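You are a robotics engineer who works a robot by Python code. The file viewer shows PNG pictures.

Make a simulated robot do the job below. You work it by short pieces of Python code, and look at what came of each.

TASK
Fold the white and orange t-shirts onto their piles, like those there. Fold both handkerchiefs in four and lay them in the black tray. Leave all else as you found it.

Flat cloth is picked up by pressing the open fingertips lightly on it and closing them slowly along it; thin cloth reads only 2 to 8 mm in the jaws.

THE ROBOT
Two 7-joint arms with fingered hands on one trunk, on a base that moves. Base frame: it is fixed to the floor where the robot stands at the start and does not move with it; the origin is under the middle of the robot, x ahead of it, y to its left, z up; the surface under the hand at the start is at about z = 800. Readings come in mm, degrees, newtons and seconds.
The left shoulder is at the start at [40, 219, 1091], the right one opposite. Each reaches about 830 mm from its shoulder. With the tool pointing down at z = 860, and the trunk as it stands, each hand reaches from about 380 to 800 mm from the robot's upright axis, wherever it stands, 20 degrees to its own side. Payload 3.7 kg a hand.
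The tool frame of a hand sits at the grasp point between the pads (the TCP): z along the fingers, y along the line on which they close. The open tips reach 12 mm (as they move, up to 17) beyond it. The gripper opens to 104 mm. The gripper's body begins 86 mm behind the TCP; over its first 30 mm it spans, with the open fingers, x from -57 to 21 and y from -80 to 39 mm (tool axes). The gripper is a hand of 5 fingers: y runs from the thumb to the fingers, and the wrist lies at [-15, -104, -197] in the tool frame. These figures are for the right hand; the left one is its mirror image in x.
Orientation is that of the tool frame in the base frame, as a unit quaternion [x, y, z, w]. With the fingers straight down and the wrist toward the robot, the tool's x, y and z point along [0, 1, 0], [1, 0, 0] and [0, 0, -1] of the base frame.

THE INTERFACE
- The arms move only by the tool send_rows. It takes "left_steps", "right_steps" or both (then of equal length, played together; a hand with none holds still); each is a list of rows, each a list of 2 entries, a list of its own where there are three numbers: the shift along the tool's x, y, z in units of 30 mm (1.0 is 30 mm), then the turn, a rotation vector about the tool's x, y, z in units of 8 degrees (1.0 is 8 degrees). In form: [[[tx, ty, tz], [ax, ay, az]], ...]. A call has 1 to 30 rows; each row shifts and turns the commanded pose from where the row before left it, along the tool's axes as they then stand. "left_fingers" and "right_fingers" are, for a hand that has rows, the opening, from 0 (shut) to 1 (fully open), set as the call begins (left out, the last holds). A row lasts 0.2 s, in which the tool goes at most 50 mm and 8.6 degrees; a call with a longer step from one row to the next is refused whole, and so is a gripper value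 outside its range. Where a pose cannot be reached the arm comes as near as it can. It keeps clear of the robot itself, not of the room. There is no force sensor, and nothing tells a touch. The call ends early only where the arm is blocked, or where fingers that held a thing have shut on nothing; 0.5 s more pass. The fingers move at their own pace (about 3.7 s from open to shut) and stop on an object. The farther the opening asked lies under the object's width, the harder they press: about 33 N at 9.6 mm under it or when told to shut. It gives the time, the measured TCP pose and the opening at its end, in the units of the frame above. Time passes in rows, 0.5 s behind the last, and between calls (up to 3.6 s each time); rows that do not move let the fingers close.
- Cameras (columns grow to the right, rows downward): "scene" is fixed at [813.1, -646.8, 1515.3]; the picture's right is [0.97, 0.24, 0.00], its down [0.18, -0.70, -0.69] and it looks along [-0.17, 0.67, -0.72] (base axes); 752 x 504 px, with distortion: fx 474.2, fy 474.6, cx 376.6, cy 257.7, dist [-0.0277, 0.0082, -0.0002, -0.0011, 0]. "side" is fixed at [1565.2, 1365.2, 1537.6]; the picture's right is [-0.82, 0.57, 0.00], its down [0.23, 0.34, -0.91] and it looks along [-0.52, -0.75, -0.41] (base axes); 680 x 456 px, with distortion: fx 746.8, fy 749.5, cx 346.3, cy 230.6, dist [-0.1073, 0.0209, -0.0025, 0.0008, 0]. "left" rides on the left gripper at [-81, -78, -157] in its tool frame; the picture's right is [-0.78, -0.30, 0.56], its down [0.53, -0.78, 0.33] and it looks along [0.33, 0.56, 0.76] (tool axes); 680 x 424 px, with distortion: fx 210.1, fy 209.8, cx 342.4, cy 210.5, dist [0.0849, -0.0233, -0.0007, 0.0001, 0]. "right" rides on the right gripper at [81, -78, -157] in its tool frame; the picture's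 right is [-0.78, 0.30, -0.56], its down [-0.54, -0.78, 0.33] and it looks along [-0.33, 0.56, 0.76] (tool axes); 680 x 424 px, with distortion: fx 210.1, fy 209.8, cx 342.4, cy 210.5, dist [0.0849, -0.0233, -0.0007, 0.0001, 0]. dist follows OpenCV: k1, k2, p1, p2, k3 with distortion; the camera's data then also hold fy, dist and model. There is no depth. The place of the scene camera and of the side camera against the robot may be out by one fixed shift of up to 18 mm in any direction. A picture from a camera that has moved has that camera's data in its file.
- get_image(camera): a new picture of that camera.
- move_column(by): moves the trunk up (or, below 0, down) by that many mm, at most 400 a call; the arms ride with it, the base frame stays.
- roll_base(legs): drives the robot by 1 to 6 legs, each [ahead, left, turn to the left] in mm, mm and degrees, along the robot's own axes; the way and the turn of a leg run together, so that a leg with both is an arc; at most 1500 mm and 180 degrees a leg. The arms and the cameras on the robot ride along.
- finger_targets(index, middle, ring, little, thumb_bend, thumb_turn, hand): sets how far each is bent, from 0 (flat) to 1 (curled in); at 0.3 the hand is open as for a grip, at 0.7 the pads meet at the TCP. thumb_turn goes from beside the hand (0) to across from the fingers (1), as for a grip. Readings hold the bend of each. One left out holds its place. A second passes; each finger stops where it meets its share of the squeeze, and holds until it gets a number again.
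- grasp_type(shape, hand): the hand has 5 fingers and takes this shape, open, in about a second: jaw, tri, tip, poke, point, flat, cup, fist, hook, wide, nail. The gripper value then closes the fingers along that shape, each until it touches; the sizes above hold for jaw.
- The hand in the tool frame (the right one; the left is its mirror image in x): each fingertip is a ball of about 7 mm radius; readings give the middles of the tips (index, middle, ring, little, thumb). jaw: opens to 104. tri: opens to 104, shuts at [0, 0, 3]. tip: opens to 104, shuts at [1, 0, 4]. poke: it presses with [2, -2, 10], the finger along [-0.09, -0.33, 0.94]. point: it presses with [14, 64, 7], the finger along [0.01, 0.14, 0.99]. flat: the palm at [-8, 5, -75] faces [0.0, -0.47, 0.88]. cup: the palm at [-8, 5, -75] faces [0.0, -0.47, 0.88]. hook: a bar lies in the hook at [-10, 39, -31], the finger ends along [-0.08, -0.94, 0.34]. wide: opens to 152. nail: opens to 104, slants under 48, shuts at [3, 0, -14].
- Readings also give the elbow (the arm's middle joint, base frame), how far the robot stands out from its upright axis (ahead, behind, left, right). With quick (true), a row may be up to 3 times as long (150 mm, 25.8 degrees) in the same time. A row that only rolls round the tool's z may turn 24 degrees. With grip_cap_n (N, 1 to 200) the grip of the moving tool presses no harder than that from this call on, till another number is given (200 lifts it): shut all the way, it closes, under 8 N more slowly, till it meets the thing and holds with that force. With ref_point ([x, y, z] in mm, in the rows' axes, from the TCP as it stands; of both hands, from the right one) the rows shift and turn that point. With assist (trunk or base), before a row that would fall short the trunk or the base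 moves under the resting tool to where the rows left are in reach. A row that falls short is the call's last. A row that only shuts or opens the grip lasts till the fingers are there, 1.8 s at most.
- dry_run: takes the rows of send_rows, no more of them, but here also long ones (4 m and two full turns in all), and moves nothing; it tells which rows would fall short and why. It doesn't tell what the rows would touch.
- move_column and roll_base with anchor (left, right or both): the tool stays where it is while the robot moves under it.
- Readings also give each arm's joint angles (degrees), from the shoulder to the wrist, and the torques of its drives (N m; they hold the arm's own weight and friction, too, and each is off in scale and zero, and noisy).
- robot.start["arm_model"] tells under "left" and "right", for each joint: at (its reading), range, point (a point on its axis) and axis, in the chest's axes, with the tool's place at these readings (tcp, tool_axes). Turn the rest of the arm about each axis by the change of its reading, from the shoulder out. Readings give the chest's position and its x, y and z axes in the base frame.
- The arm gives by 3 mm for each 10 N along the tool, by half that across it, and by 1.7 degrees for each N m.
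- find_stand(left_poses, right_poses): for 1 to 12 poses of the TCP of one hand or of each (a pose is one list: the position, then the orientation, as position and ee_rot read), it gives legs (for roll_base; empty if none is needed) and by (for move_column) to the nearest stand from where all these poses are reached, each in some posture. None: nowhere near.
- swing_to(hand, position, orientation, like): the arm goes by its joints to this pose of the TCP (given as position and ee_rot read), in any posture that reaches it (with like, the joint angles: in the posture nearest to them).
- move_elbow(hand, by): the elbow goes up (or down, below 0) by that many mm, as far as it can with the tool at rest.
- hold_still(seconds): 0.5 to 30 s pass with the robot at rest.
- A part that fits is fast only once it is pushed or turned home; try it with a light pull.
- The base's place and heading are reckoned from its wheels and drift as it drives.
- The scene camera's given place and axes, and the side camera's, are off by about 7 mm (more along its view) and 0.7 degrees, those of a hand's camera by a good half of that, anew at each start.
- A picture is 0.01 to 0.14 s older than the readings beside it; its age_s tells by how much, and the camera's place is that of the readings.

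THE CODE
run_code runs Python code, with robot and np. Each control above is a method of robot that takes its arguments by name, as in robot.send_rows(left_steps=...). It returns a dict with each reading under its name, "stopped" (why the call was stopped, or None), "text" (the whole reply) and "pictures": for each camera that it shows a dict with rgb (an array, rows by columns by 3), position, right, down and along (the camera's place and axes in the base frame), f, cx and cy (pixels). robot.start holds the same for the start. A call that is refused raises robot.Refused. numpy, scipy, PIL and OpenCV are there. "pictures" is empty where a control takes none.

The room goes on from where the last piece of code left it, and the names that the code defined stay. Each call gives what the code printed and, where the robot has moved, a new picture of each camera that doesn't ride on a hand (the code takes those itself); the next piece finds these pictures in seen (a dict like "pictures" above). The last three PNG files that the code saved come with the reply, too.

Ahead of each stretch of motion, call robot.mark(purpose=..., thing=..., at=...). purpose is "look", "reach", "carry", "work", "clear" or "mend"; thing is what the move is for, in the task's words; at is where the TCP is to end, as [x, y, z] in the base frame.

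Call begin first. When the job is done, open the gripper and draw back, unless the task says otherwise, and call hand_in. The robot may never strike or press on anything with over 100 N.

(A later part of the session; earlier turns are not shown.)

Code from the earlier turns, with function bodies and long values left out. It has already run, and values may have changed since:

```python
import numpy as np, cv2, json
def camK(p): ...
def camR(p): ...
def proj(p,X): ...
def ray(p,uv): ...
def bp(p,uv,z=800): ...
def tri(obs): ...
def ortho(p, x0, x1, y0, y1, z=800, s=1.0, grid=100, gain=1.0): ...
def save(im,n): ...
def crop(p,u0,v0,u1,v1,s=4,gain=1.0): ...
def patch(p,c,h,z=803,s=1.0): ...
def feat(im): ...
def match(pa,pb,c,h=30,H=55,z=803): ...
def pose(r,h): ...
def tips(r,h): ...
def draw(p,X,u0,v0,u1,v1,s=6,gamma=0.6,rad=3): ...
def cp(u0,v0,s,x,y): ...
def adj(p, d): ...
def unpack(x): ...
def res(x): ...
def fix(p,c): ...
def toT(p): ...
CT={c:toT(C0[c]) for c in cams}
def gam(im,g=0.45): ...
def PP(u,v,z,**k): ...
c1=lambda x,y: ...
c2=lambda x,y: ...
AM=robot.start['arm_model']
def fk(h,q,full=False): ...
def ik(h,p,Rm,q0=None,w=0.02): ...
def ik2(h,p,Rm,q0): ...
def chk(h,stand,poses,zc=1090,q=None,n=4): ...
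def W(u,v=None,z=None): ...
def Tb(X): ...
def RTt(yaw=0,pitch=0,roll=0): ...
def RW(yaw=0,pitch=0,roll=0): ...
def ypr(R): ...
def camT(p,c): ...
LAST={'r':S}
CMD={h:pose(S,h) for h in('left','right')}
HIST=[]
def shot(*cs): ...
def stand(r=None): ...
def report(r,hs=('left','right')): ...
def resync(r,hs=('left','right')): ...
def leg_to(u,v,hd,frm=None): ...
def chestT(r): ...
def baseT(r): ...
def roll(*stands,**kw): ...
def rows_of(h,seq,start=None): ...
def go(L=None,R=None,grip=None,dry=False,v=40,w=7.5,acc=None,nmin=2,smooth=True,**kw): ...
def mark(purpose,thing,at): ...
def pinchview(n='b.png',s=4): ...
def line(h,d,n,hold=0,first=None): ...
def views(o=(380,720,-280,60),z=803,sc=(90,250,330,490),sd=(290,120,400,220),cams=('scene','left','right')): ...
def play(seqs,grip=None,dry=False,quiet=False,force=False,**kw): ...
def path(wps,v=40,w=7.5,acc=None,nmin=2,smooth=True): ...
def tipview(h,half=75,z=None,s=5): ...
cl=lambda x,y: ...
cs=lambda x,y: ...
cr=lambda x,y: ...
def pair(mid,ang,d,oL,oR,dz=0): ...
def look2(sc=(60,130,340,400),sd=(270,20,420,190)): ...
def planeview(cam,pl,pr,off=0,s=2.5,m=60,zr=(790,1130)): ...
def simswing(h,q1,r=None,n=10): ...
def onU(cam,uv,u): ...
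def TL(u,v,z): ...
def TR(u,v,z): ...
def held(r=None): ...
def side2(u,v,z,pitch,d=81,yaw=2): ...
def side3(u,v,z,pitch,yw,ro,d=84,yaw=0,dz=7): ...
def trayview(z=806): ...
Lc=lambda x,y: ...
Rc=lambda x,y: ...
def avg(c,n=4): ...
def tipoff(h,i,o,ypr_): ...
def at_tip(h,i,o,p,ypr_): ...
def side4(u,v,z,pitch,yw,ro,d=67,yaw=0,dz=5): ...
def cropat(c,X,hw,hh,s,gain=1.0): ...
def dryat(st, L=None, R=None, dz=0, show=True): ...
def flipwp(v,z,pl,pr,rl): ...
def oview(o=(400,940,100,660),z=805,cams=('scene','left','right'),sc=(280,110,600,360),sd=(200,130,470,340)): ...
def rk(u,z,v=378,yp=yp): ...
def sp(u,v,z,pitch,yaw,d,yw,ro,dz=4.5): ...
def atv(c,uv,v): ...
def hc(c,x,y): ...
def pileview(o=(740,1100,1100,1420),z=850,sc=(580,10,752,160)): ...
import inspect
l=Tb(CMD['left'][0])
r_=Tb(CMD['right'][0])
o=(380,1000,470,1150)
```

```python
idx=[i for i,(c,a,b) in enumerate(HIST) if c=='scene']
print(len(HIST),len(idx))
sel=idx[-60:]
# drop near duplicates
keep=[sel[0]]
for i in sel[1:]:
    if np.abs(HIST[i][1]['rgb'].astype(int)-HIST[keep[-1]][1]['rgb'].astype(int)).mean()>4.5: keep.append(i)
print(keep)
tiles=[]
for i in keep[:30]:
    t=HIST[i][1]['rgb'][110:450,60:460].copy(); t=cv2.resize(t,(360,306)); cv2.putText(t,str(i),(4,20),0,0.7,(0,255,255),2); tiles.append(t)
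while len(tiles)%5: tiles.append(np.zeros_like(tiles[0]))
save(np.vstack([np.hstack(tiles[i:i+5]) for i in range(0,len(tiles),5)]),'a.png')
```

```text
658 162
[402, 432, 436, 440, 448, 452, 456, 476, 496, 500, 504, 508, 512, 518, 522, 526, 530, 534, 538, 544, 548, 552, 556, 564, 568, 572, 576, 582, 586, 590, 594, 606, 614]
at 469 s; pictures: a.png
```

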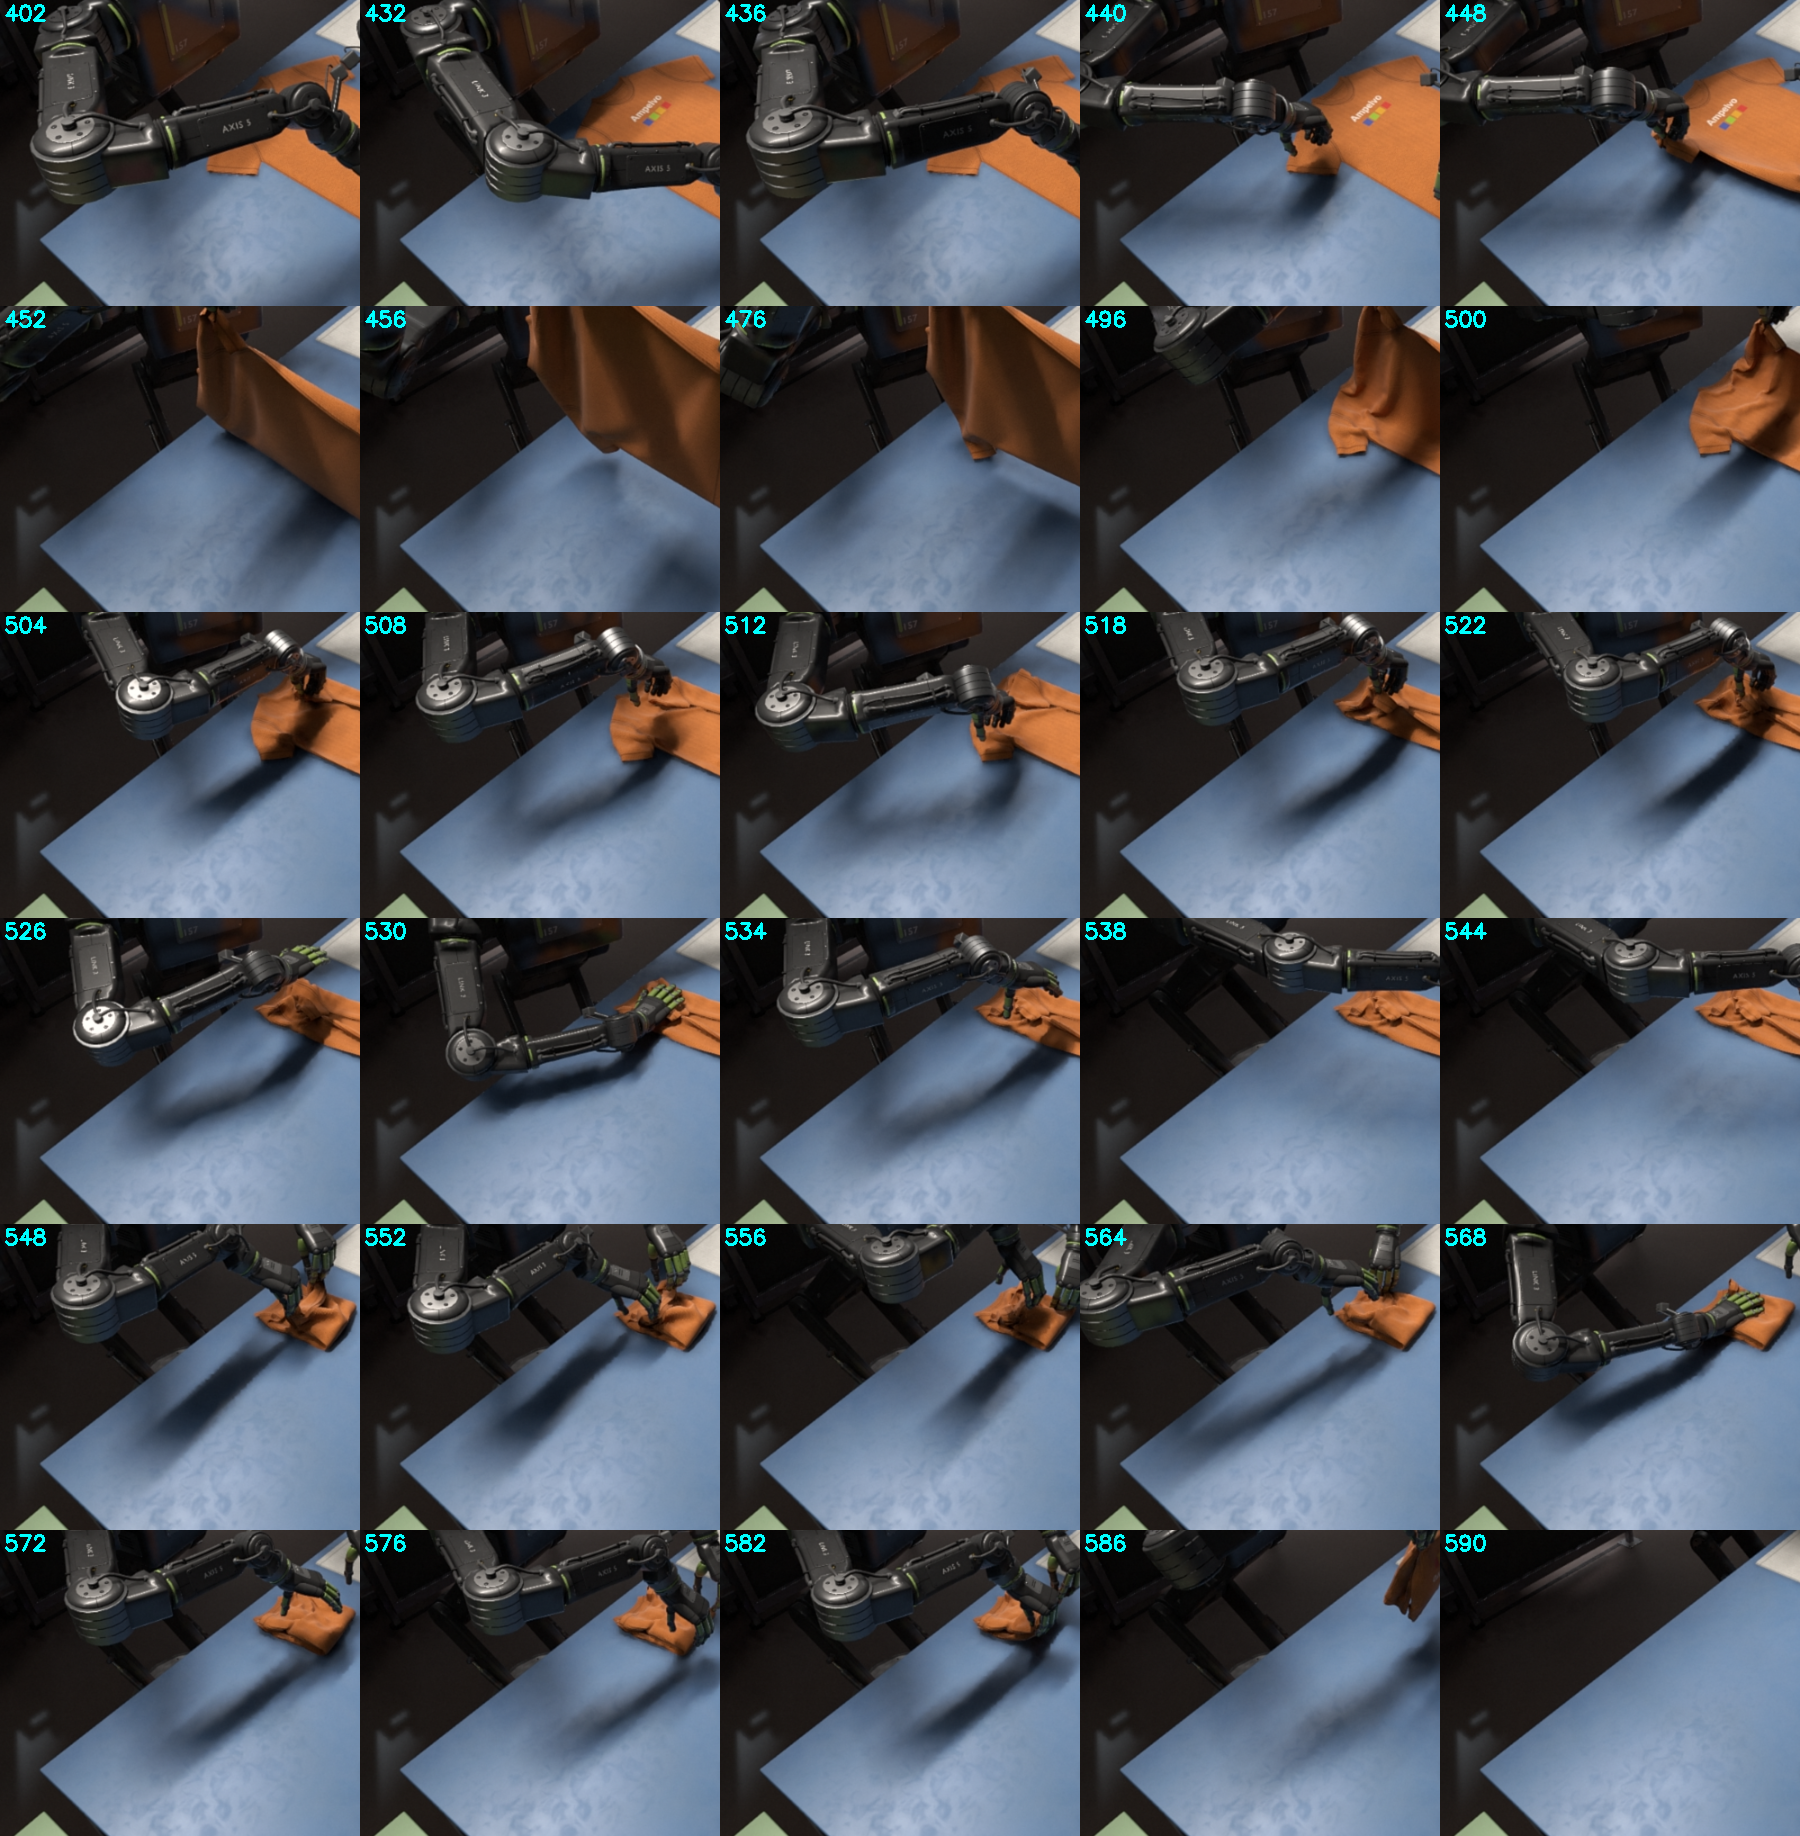

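```python
def hview(ids,name,cols=3,sc=0.9):
    tiles=[]
    for i in ids:
        t=gam(HIST[i][1]['rgb'],0.8); t=cv2.resize(t,(int(680*sc),int(424*sc))); cv2.putText(t,str(i)+HIST[i][0],(4,20),0,0.7,(0,255,255),2); tiles.append(t)
    while len(tiles)%cols: tiles.append(np.zeros_like(tiles[0]))
    save(np.vstack([np.hstack(tiles[i:i+cols]) for i in range(0,len(tiles),cols)]),name)
hview([i for i in range(504,538) if HIST[i][0] in('left','right')][:15],'a.png')
hview([i for i in range(534,572) if HIST[i][0] in('left','right')][:18],'b.png')
```

```text
at 469 s; pictures: a.png
```

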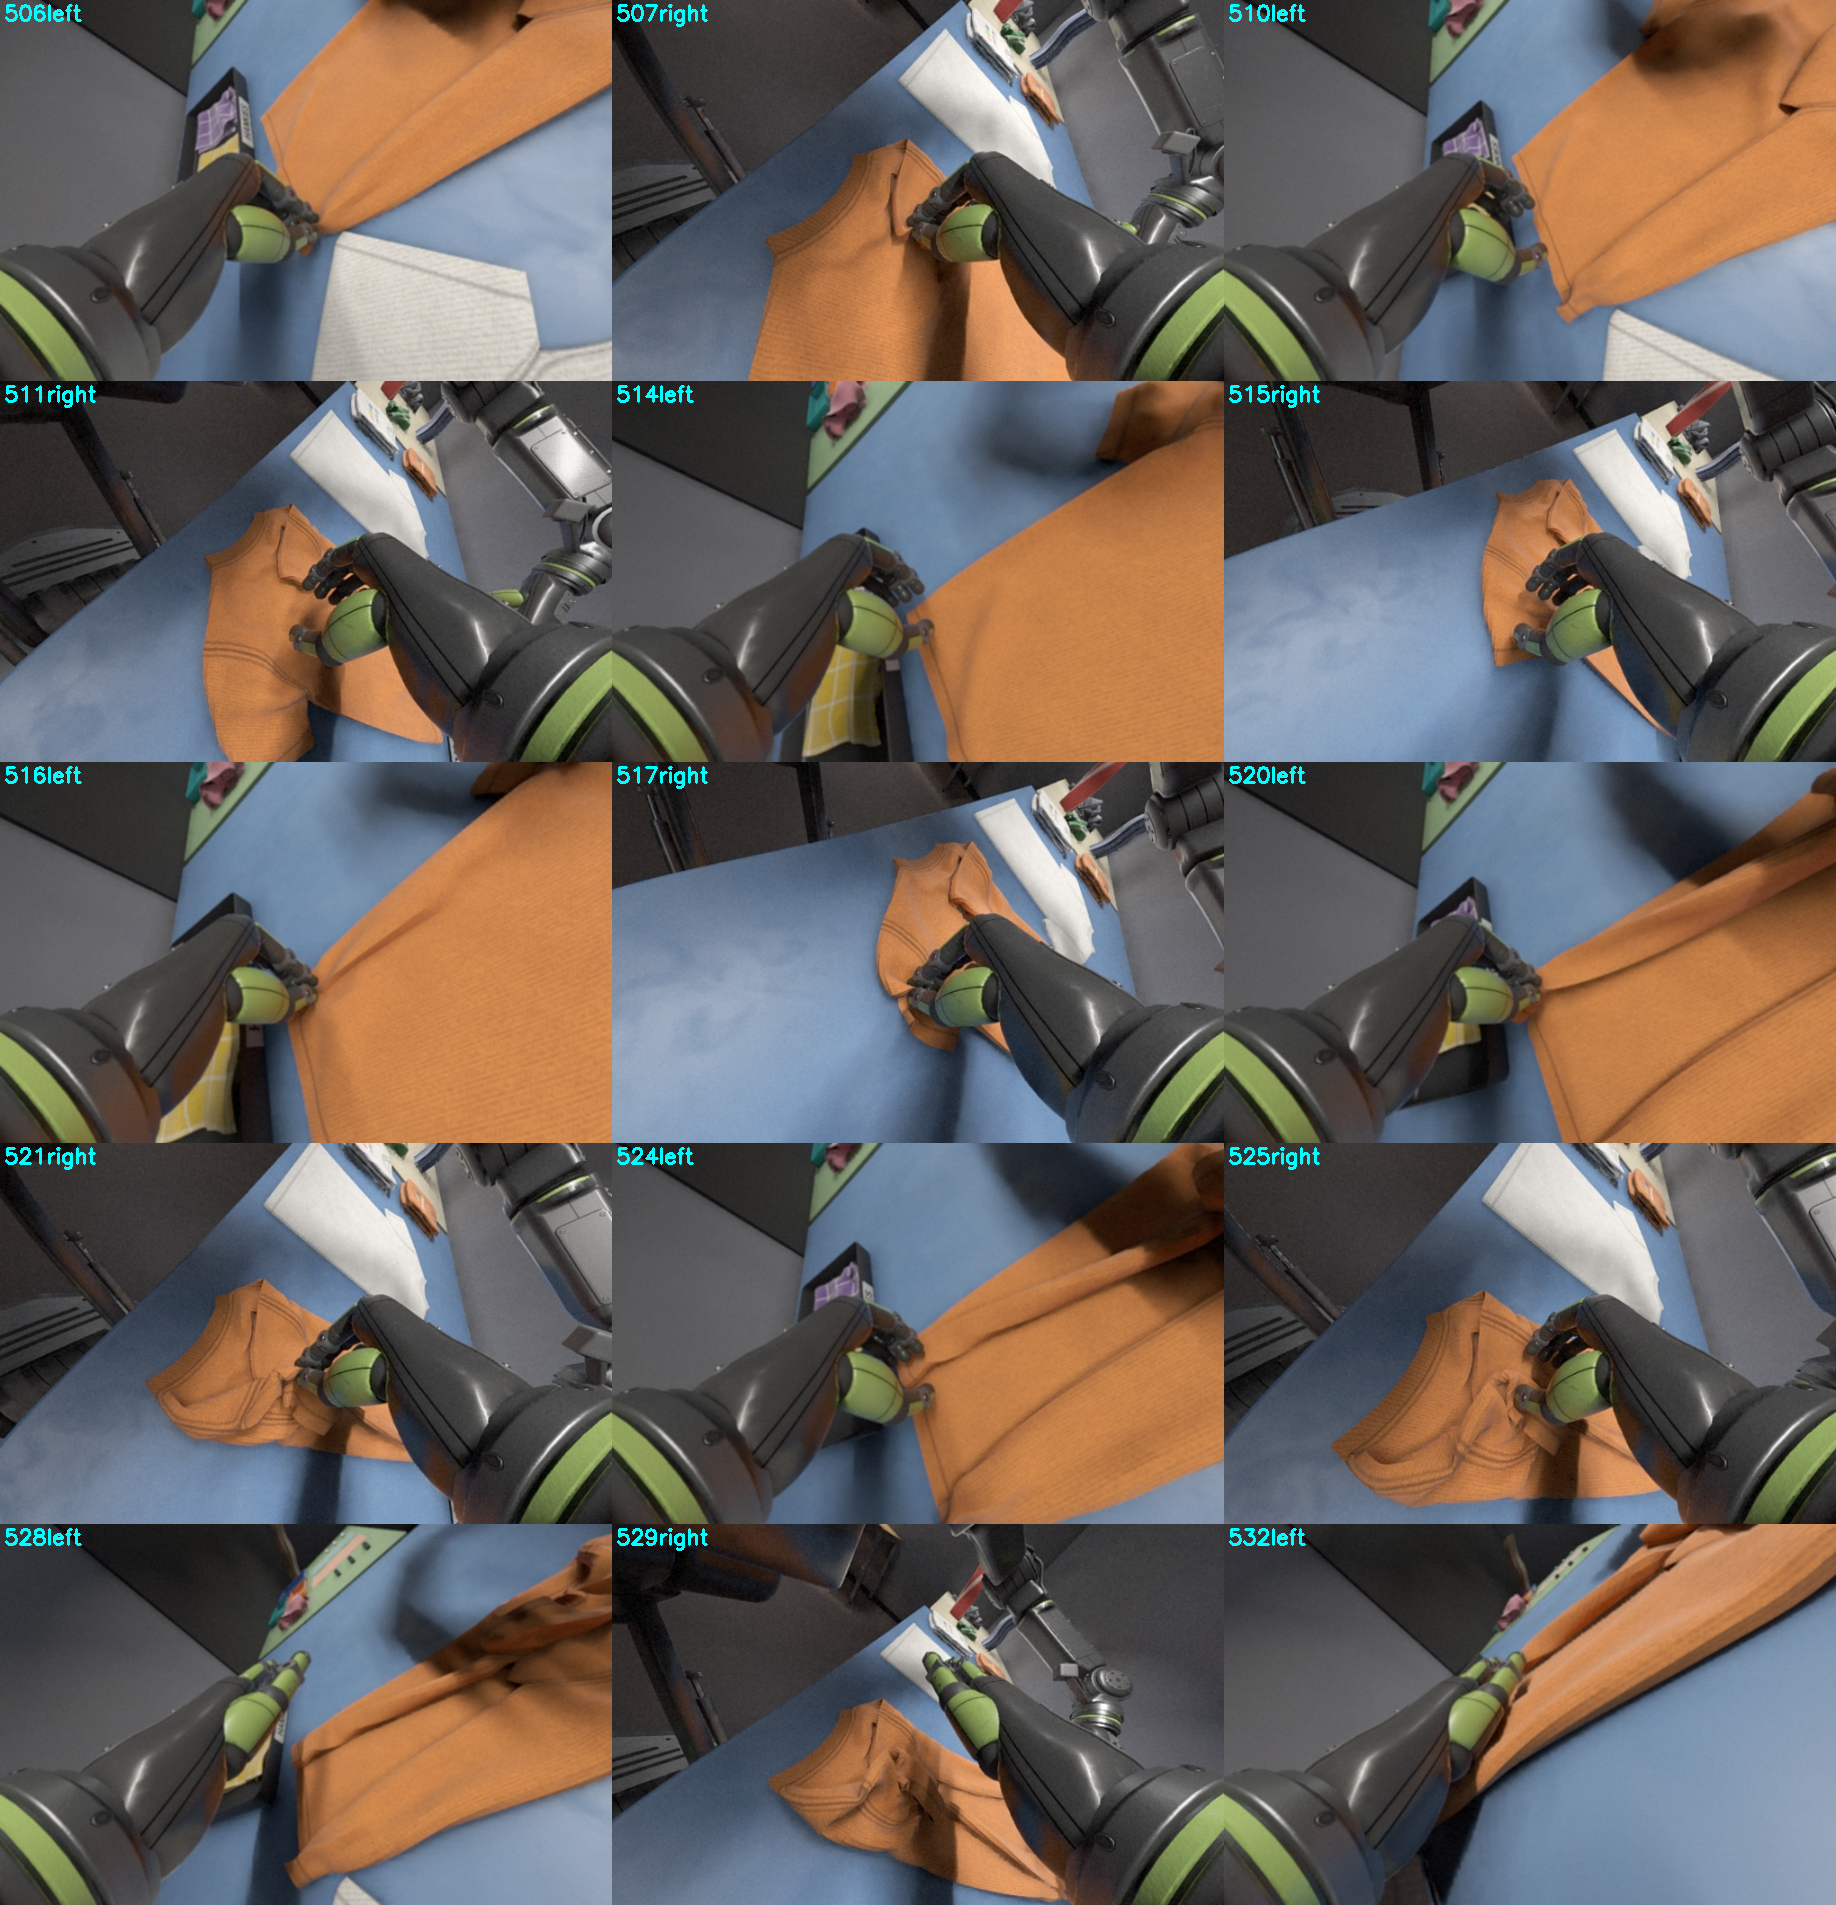

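```python
Ls=[(800,566,880,-90,0,0),(800,566,808,-90,0,0),(800,700,935,-90,0,0),(800,828,822,-90,-8,0),(800,900,826,-90,-10,0),(800,900,900,-90,0,0)]
Rs=[(455,657,880,-90,0,0),(455,657,811,-90,0,0),(455,700,862,-90,0,0),(455,738,824,-90,-8,0),(455,810,828,-90,-10,0),(455,810,900,-90,0,0)]
for st in [(200,1056,-50),(220,1020,-50),(200,980,-40),(230,1040,-60),(170,950,-35),(250,1000,-55)]:
    dryat(st,L=Ls,R=Rs)
print(AM['left']['range'] if 'range' in AM['left'] else AM['left'].keys())
r=LAST['r']; print([k for k in r.keys()])
```

```text
(200, 1056, -50) 0 left hand would fall short: row 1, 2, 3 (row 1: the arm is stretched; short by 30.0 mm and 3.0 degrees; another posture of the arm reaches the last pose; with assist the robot looks for a place from which the rows are in reach)
(220, 1020, -50) 0 every row is in reach
(200, 980, -40) 0 left hand would fall short: row 1, 2 (row 1: the arm is stretched; short by 17.0 mm and 3.0 degrees; another posture of the arm reaches the last pose; with assist the robot looks for a place from which the rows are in reach)
(230, 1040, -60) 0 every row is in reach
(170, 950, -35) 0 left hand would fall short: row 1, 2, 3 (row 1: the arm is stretched; short by 31.0 mm and 5.0 degrees; another posture of the arm reaches the last pose; with assist the robot looks for a place from which the rows are in reach)
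(250, 1000, -55) 0 every row is in reach
[[-66.0, 170.0], [-23.0, 147.0], [-147.0, 147.0], [2.0, 144.0], [-164.0, 164.0], [-115.0, 115.0], [-172.0, 172.0]]
['stopped', 'text', 'clock', 'left_position', 'left_ee_rot', 'left_grip_width', 'left_shape', 'left_bend', 'left_fingertips', 'left_joint angles', 'left_joint torques', 'left_elbow', 'right_position', 'right_ee_rot', 'right_grip_width', 'right_shape', 'right_bend', 'right_fingertips', 'right_joint angles', 'right_joint torques', 'right_elbow', "left joints allow a turn about the tool's z of", "right joints allow a turn about the tool's z of", 'trunk travel left (down, up)', 'robot x, y, heading', 'stands out', 'chest position', 'chest axes', 'pictures']
at 469 s; pictures: scene, side
```

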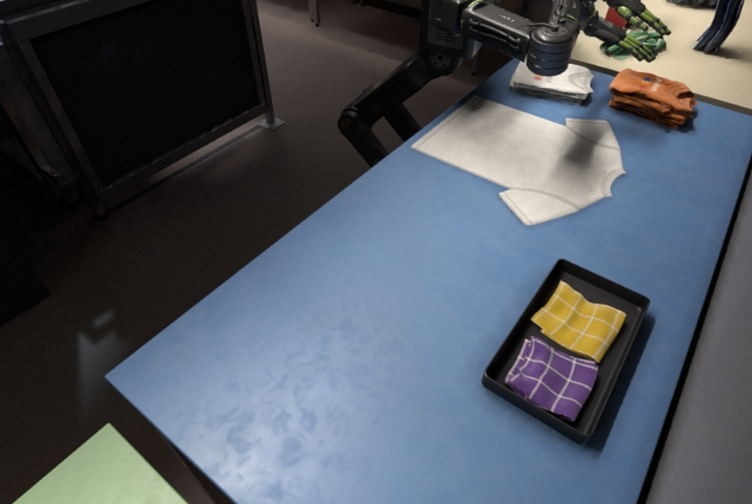

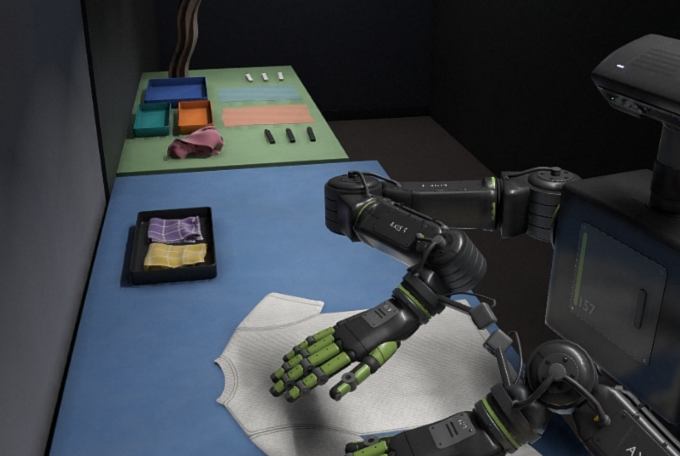

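```python
mark('reach','white t-shirt',(800,566,880))
for h in ('left','right'):
    r=robot.grasp_type(shape='jaw',hand=h); LAST['r']=r; resync(r)
print(r['stands out'])
roll((240,1010,-54))
go(L=[(800,566,880,-90,0,0)],R=[(455,657,875,-90,0,0)],grip=26,dry=True)
```

```text
[570.0, 380.0, 520.0, 420.0]
left [653.7 695.3 949.9] ypr [-66.   14.9   0.2] dev [0. 0. 0.] grip 101.8 q [ 62  48 -52 127  41 -84  53] tipz [962.6 961.4 965.9 981.8 932.9]
right [475.9 606.  949.1] ypr [-50.8  15.2  -0. ] dev [0. 0. 0.] grip 101.2 q [ 88  30 -83 127  40 -96  87] tipz [962.7 960.4 964.8 982.7 931.4]
t 474.3 stand [ 242.7 1010.3  -54.3] chest z 1089.5
8 rows: every row is in reach
at 474 s; pictures: scene, side
```

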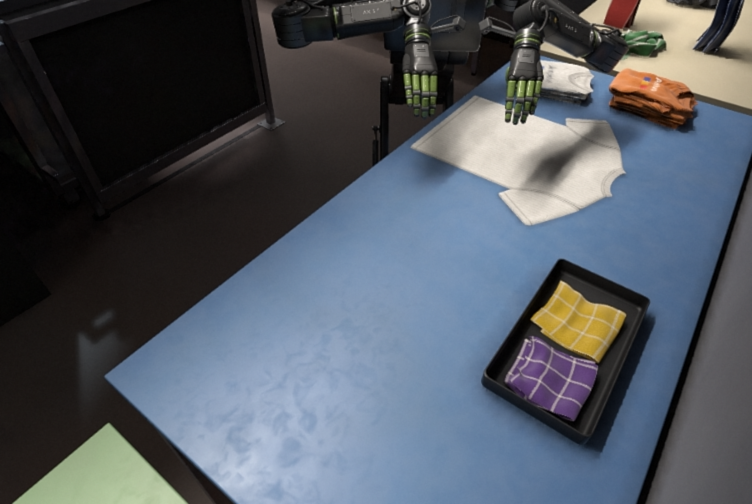

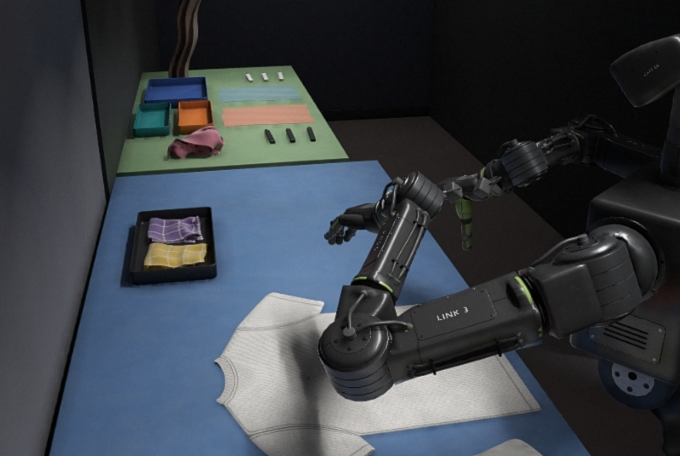

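```python
go(L=[(790,580,885,-88,2,0),(800,566,842,-90,0,0)],R=[(458,648,885,-85,2,0),(455,655,845,-90,0,0)],grip=26,v=26,w=4.5)
def locview(oL,oR,z=803,s=4,name='c.png',n=2):
    out=[]
    for c,o in (('left',oL),('right',oR)):
        avg(c,n); im=ortho(CT[c],*o,z=z,s=s,grid=20)
        for t in tips(LAST['r'],c):
            t=Tb(t); cv2.circle(im,(int((o[3]-t[1])*s),int((o[1]-t[0])*s)),int(3*s),(255,0,0),1,cv2.LINE_AA)
        out.append(im)
    save(np.hstack(out),name)
    save(gam(cv2.resize(np.vstack([CT['left']['rgb'],CT['right']['rgb']]),None,fx=1.6,fy=1.6,interpolation=cv2.INTER_CUBIC),0.9),'b.png')
locview((690,900,490,700),(390,600,570,780))
for h in ('left','right'): print(h,np.array([Tb(t) for t in tips(LAST['r'],h)]).round(1).tolist())
```

```text
left [800.  566.2 842.3] ypr [-89.9  -0.1   0.1] dev [0.  0.2 0.3] grip 25.8 q [ 72  25 -55  50  72 -64 -20] tipz [838.2 838.3 842.1 854.4 839.8]
right [453.9 655.1 845.1] ypr [-89.9  -0.1  -0. ] dev [-1.1  0.1  0.1] grip 27.0 q [  97   12 -105  115   66 -102  138] tipz [840.8 841.1 844.8 857.3 843. ]
t 477.2 stand [ 242.7 1010.3  -54.3] chest z 1088.9
left [[794.0, 545.2, 838.2], [810.7, 546.2, 838.3], [826.7, 545.8, 842.1], [842.9, 543.4, 854.4], [799.6, 587.4, 839.8]]
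right [[459.5, 635.5, 840.8], [442.9, 635.2, 841.1], [425.6, 634.0, 844.8], [411.1, 632.1, 857.3], [454.0, 675.5, 843.0]]
at 477 s; pictures: scene, side, c.png, b.png
```

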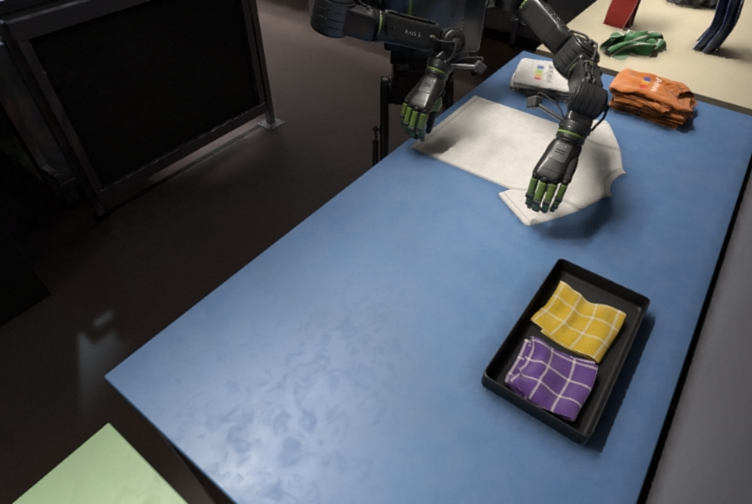

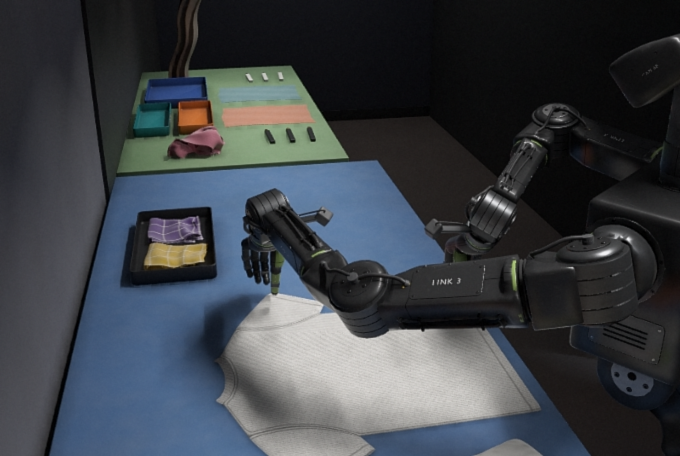

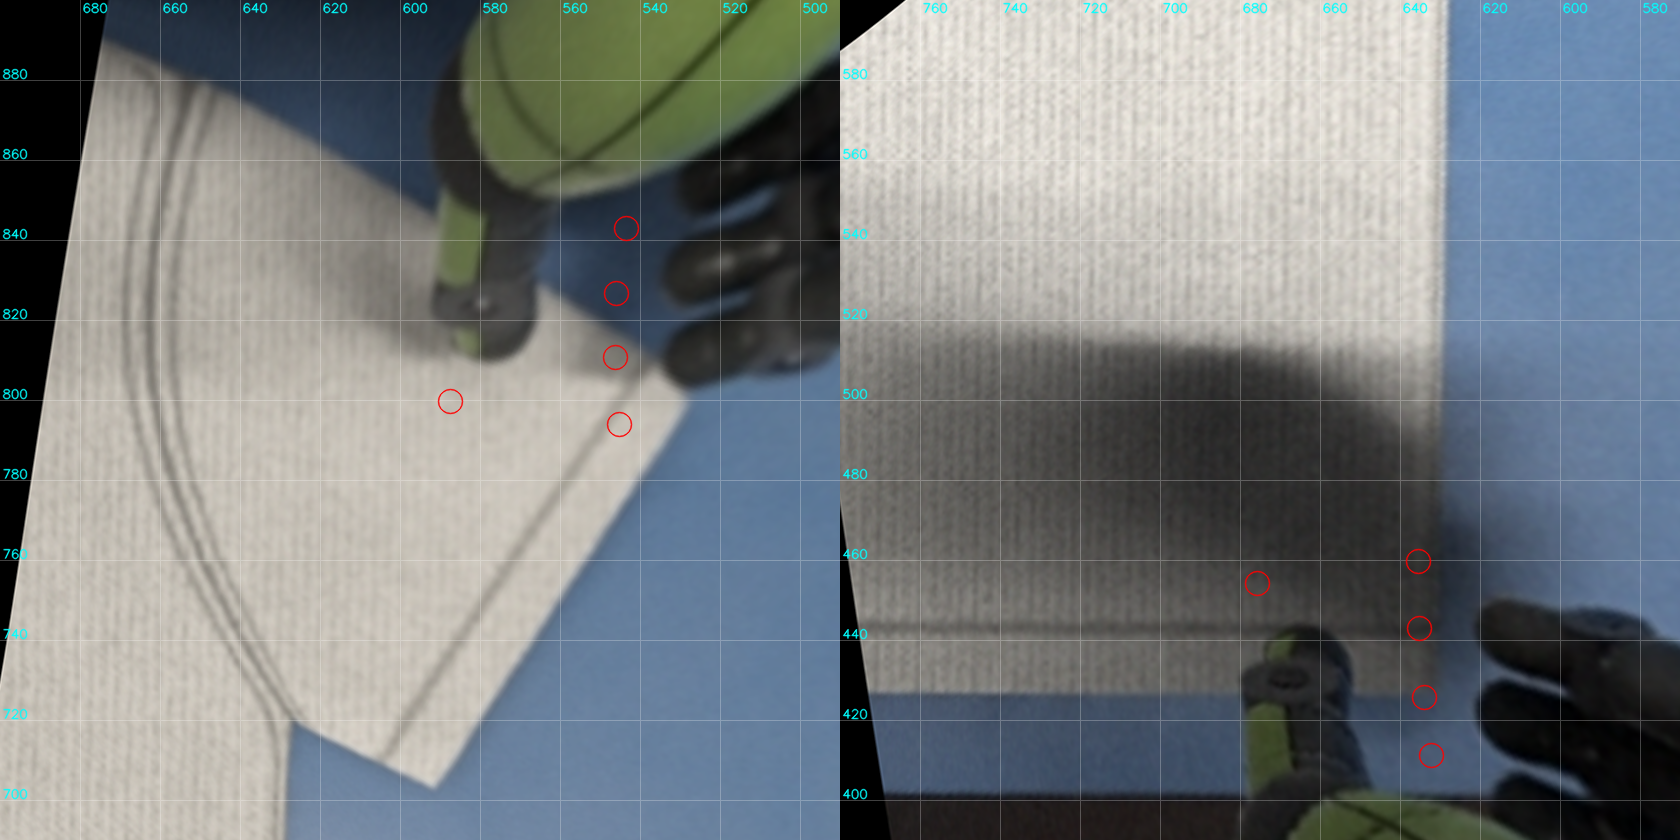

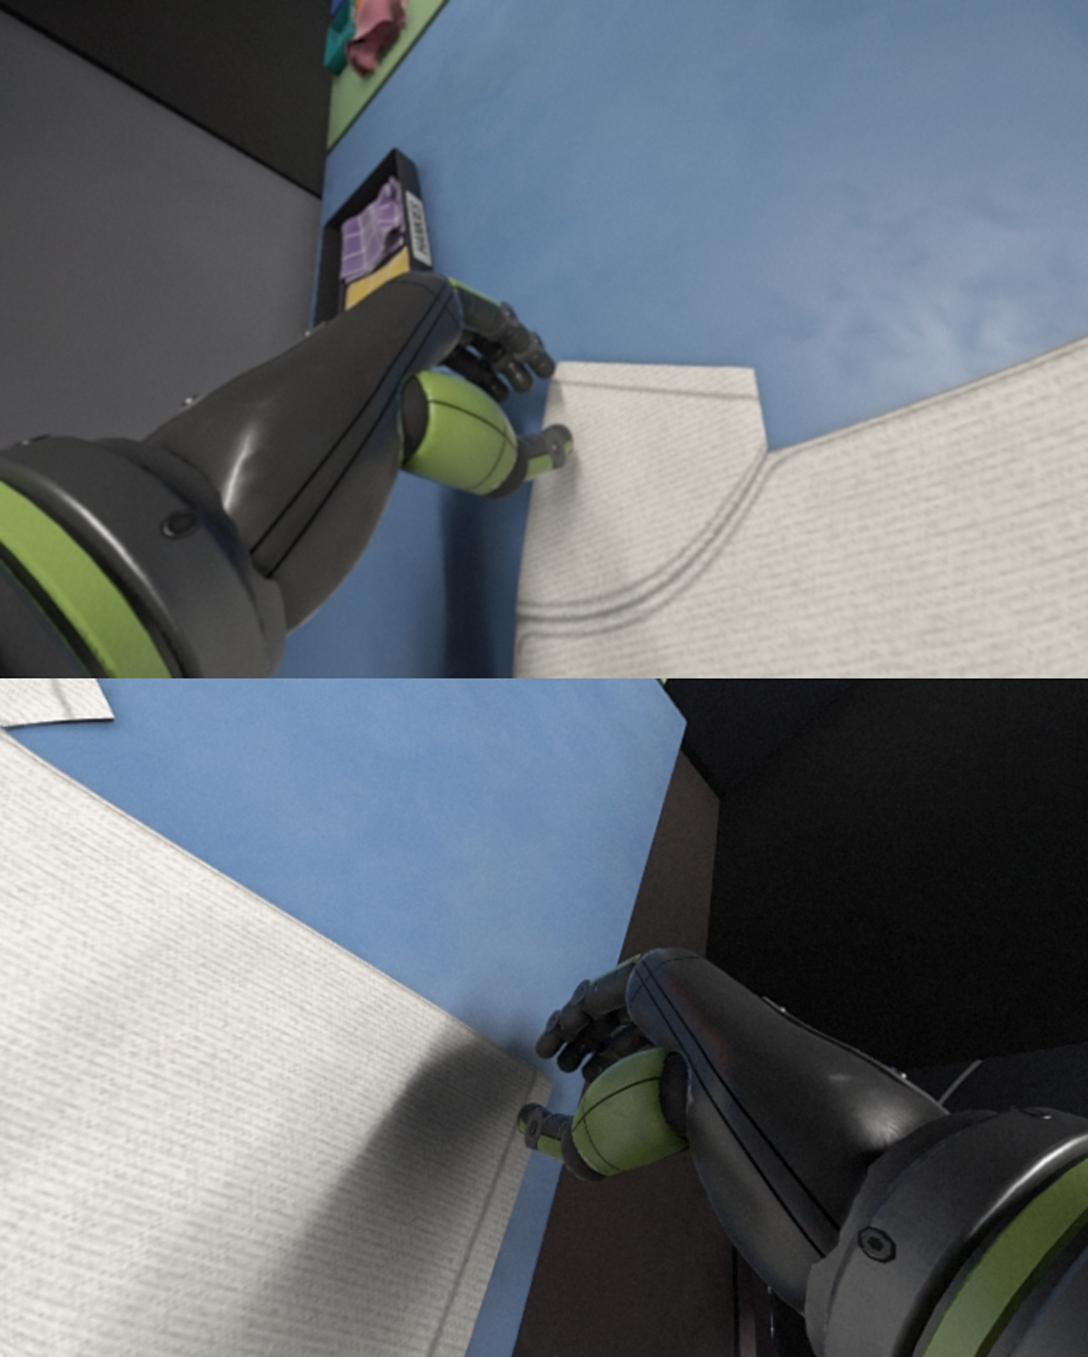

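```python
mark('reach','white t-shirt',(795,563,808))
go(L=[(795,563,822,-90,0,0),(795,563,808.5,-90,0,0)],R=[(453,654.5,825,-90,0,0),(453,654.5,811,-90,0,0)],v=10)
locview((690,900,490,700),(390,600,570,780))
```

```text
left [795.3 563.1 810.1] ypr [-89.8  -0.    0.2] dev [0.3 0.1 1.6] grip 26.1 q [ 69  23 -55  48  71 -60 -22] tipz [806.1 806.1 810.  822.4 807.6]
right [453.2 655.1 814.2] ypr [-89.8  -0.2   0.2] dev [0.2 0.6 3.2] grip 27.5 q [  93   12 -108  114   61 -101  139] tipz [809.9 810.1 813.7 826.2 811.6]
t 478.8 stand [ 242.7 1010.3  -54.3] chest z 1089.0
at 479 s; pictures: scene, side, c.png, b.png
```

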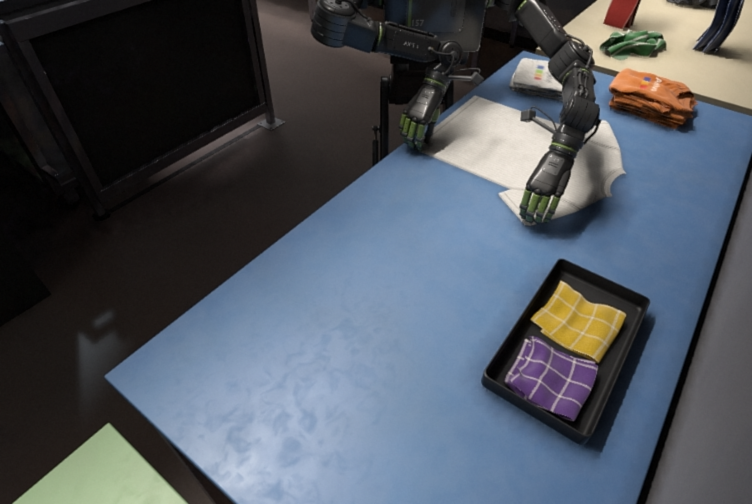

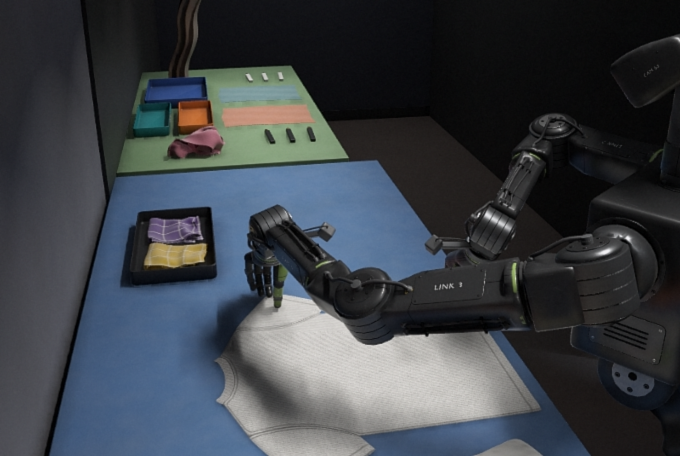

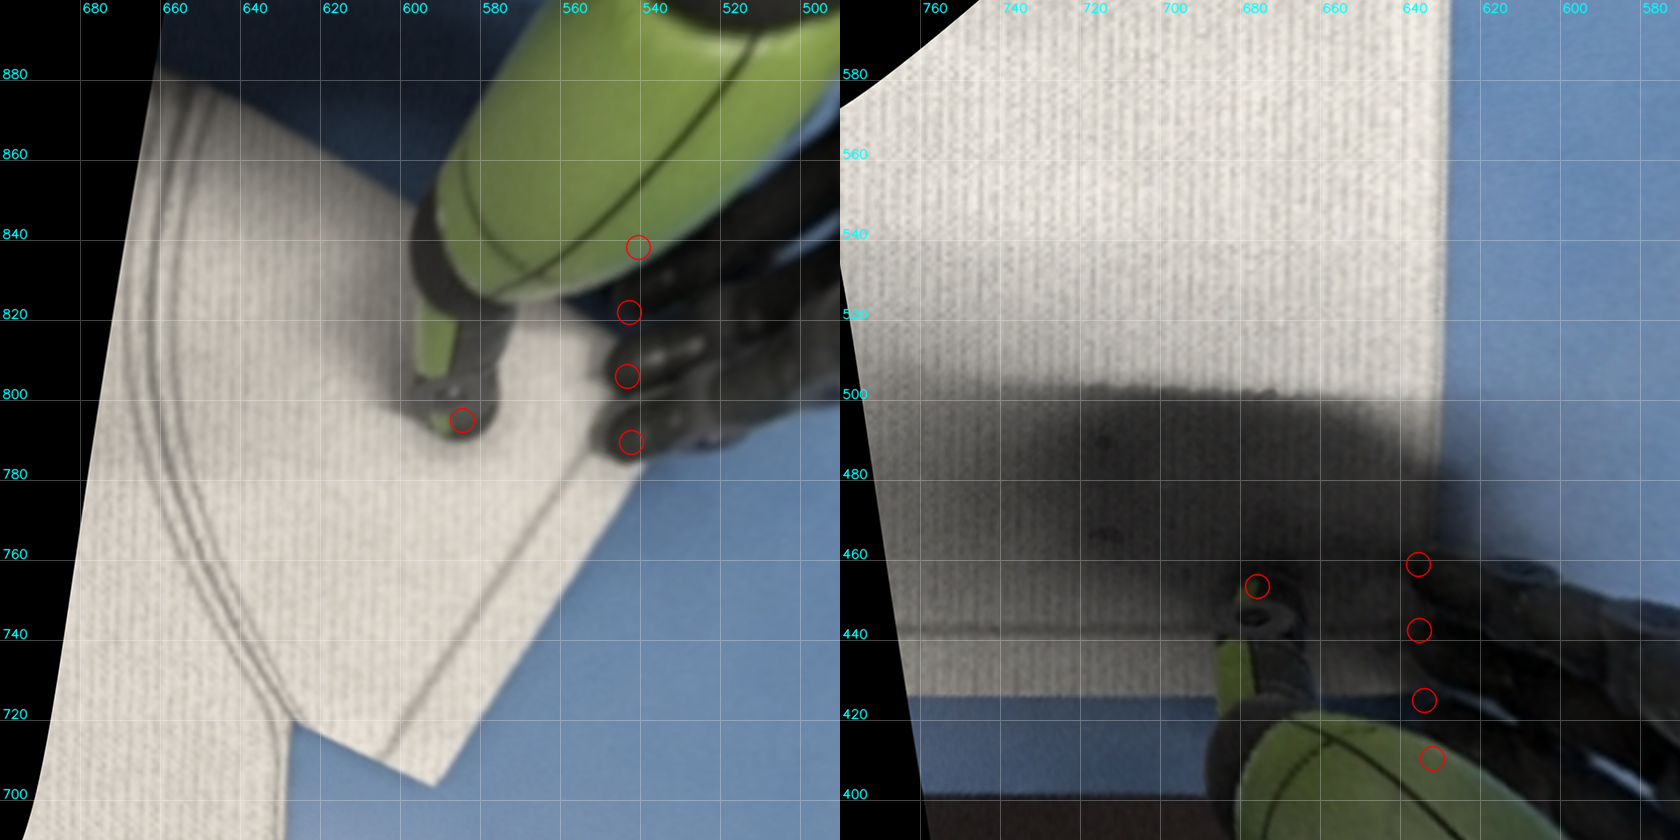

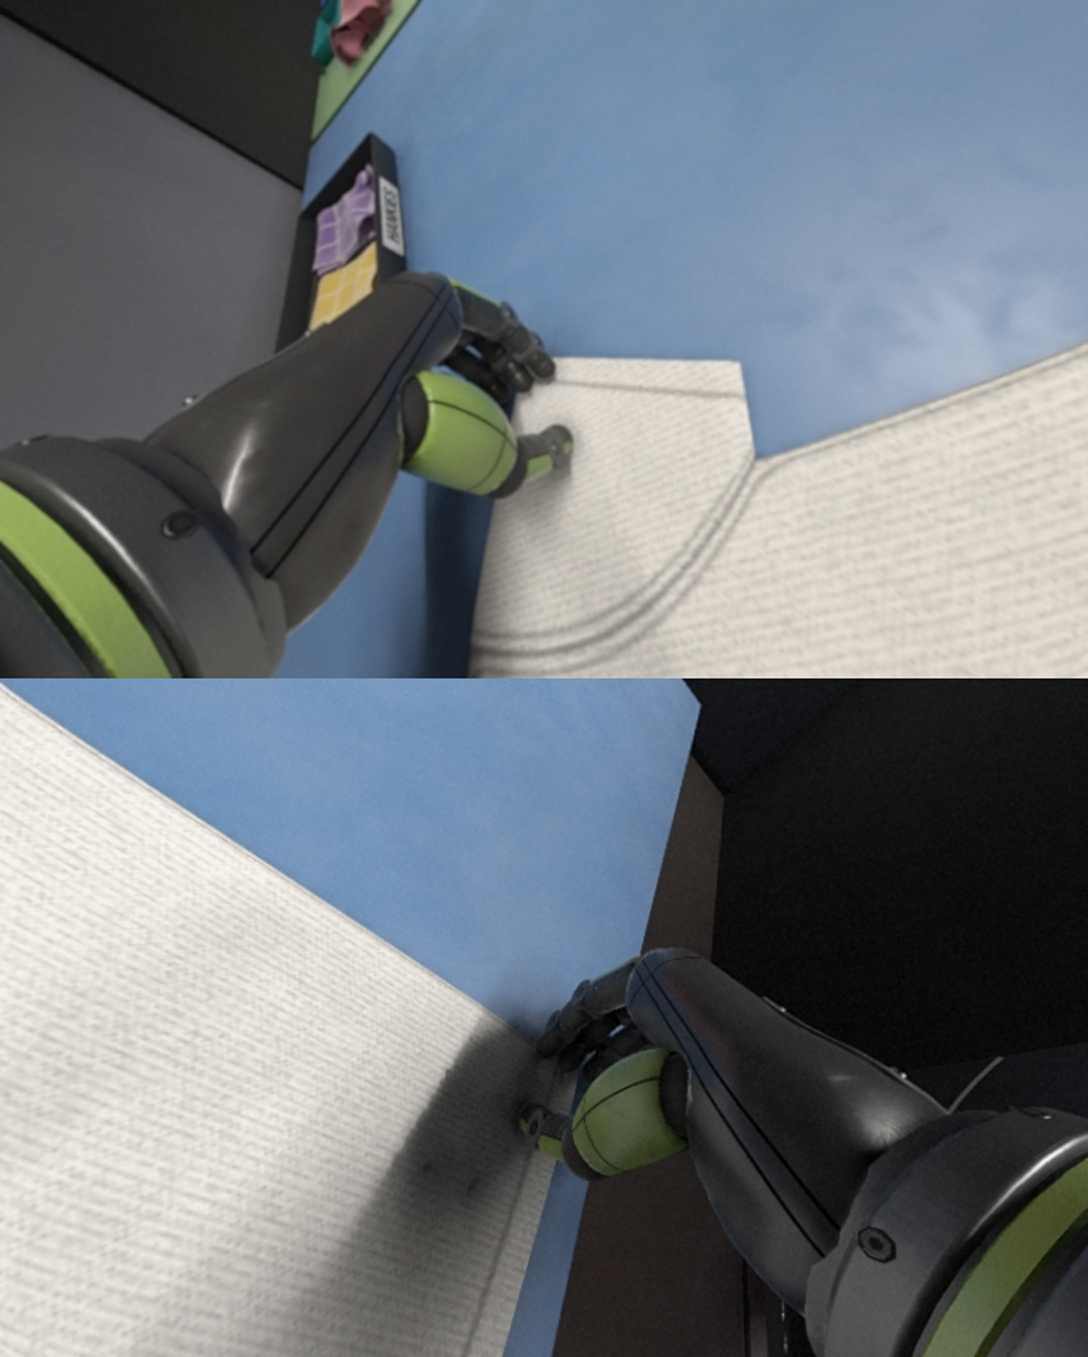

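```python
mark('work','white t-shirt',(795,830,822))
play({'left':line('left',(0,9,0),6,hold=3,first=(0,0,-2.8)),'right':line('right',(0,9,0),6,hold=3,first=(0,0,-1.2))},grip=0)
held()
go(L=[(795,580,848,-90,3,0)],R=[(453,672,836,-90,3,0)],v=16)
held()
locview((690,900,490,700),(390,600,570,780))
shot('scene','side'); save(gam(crop(CT['scene'],380,70,640,250,s=6),1.3),'a.png')
```

```text
left [795.  571.4 810.5] ypr [-89.9   0.2   0.3] dev [-0.  -0.6  4.8] grip 0.0 q [ 68  25 -55  51  70 -60 -20] tipz [807.4 806.  811.4 823.4 808.7]
right [452.9 663.3 814.1] ypr [-89.9  -0.1   0.3] dev [-0.1 -0.2  4.3] grip 0.0 q [  93   11 -108  114   62 -102  140] tipz [809.4 809.3 813.8 825.6 812.5]
t 481.1 stand [ 242.7 1010.3  -54.3] chest z 1088.9
left [[-4.4, 0.5, 3.1], [12.9, 4.1, 4.6], [2.4, -0.3, 1.8]]
right [[5.4, 3.3, 4.7], [-10.5, 0.0, 4.7], [-0.2, -8.9, 1.6]]
left [795.7 580.1 848.3] ypr [-89.8   3.    0.2] dev [0.7 0.1 0.3] grip 0.0 q [ 69  30 -54  60  72 -62 -16] tipz [845.6 841.6 849.2 861.3 847.2]
right [453.2 672.7 836.5] ypr [-90.    2.9  -0.1] dev [0.2 0.7 0.5] grip 0.0 q [  96    8 -107  116   64 -106  143] tipz [832.  831.8 836.4 848.4 834.4]
t 482.4 stand [ 242.7 1010.3  -54.3] chest z 1088.8
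left [[-6.0, -1.3, 2.6], [11.9, 5.9, 7.1], [3.2, 2.8, 1.3]]
right [[5.4, 3.3, 4.7], [-10.5, 0.0, 4.7], [-0.2, -8.9, 1.6]]
at 482 s; pictures: scene, side, c.png, b.png, a.png
```

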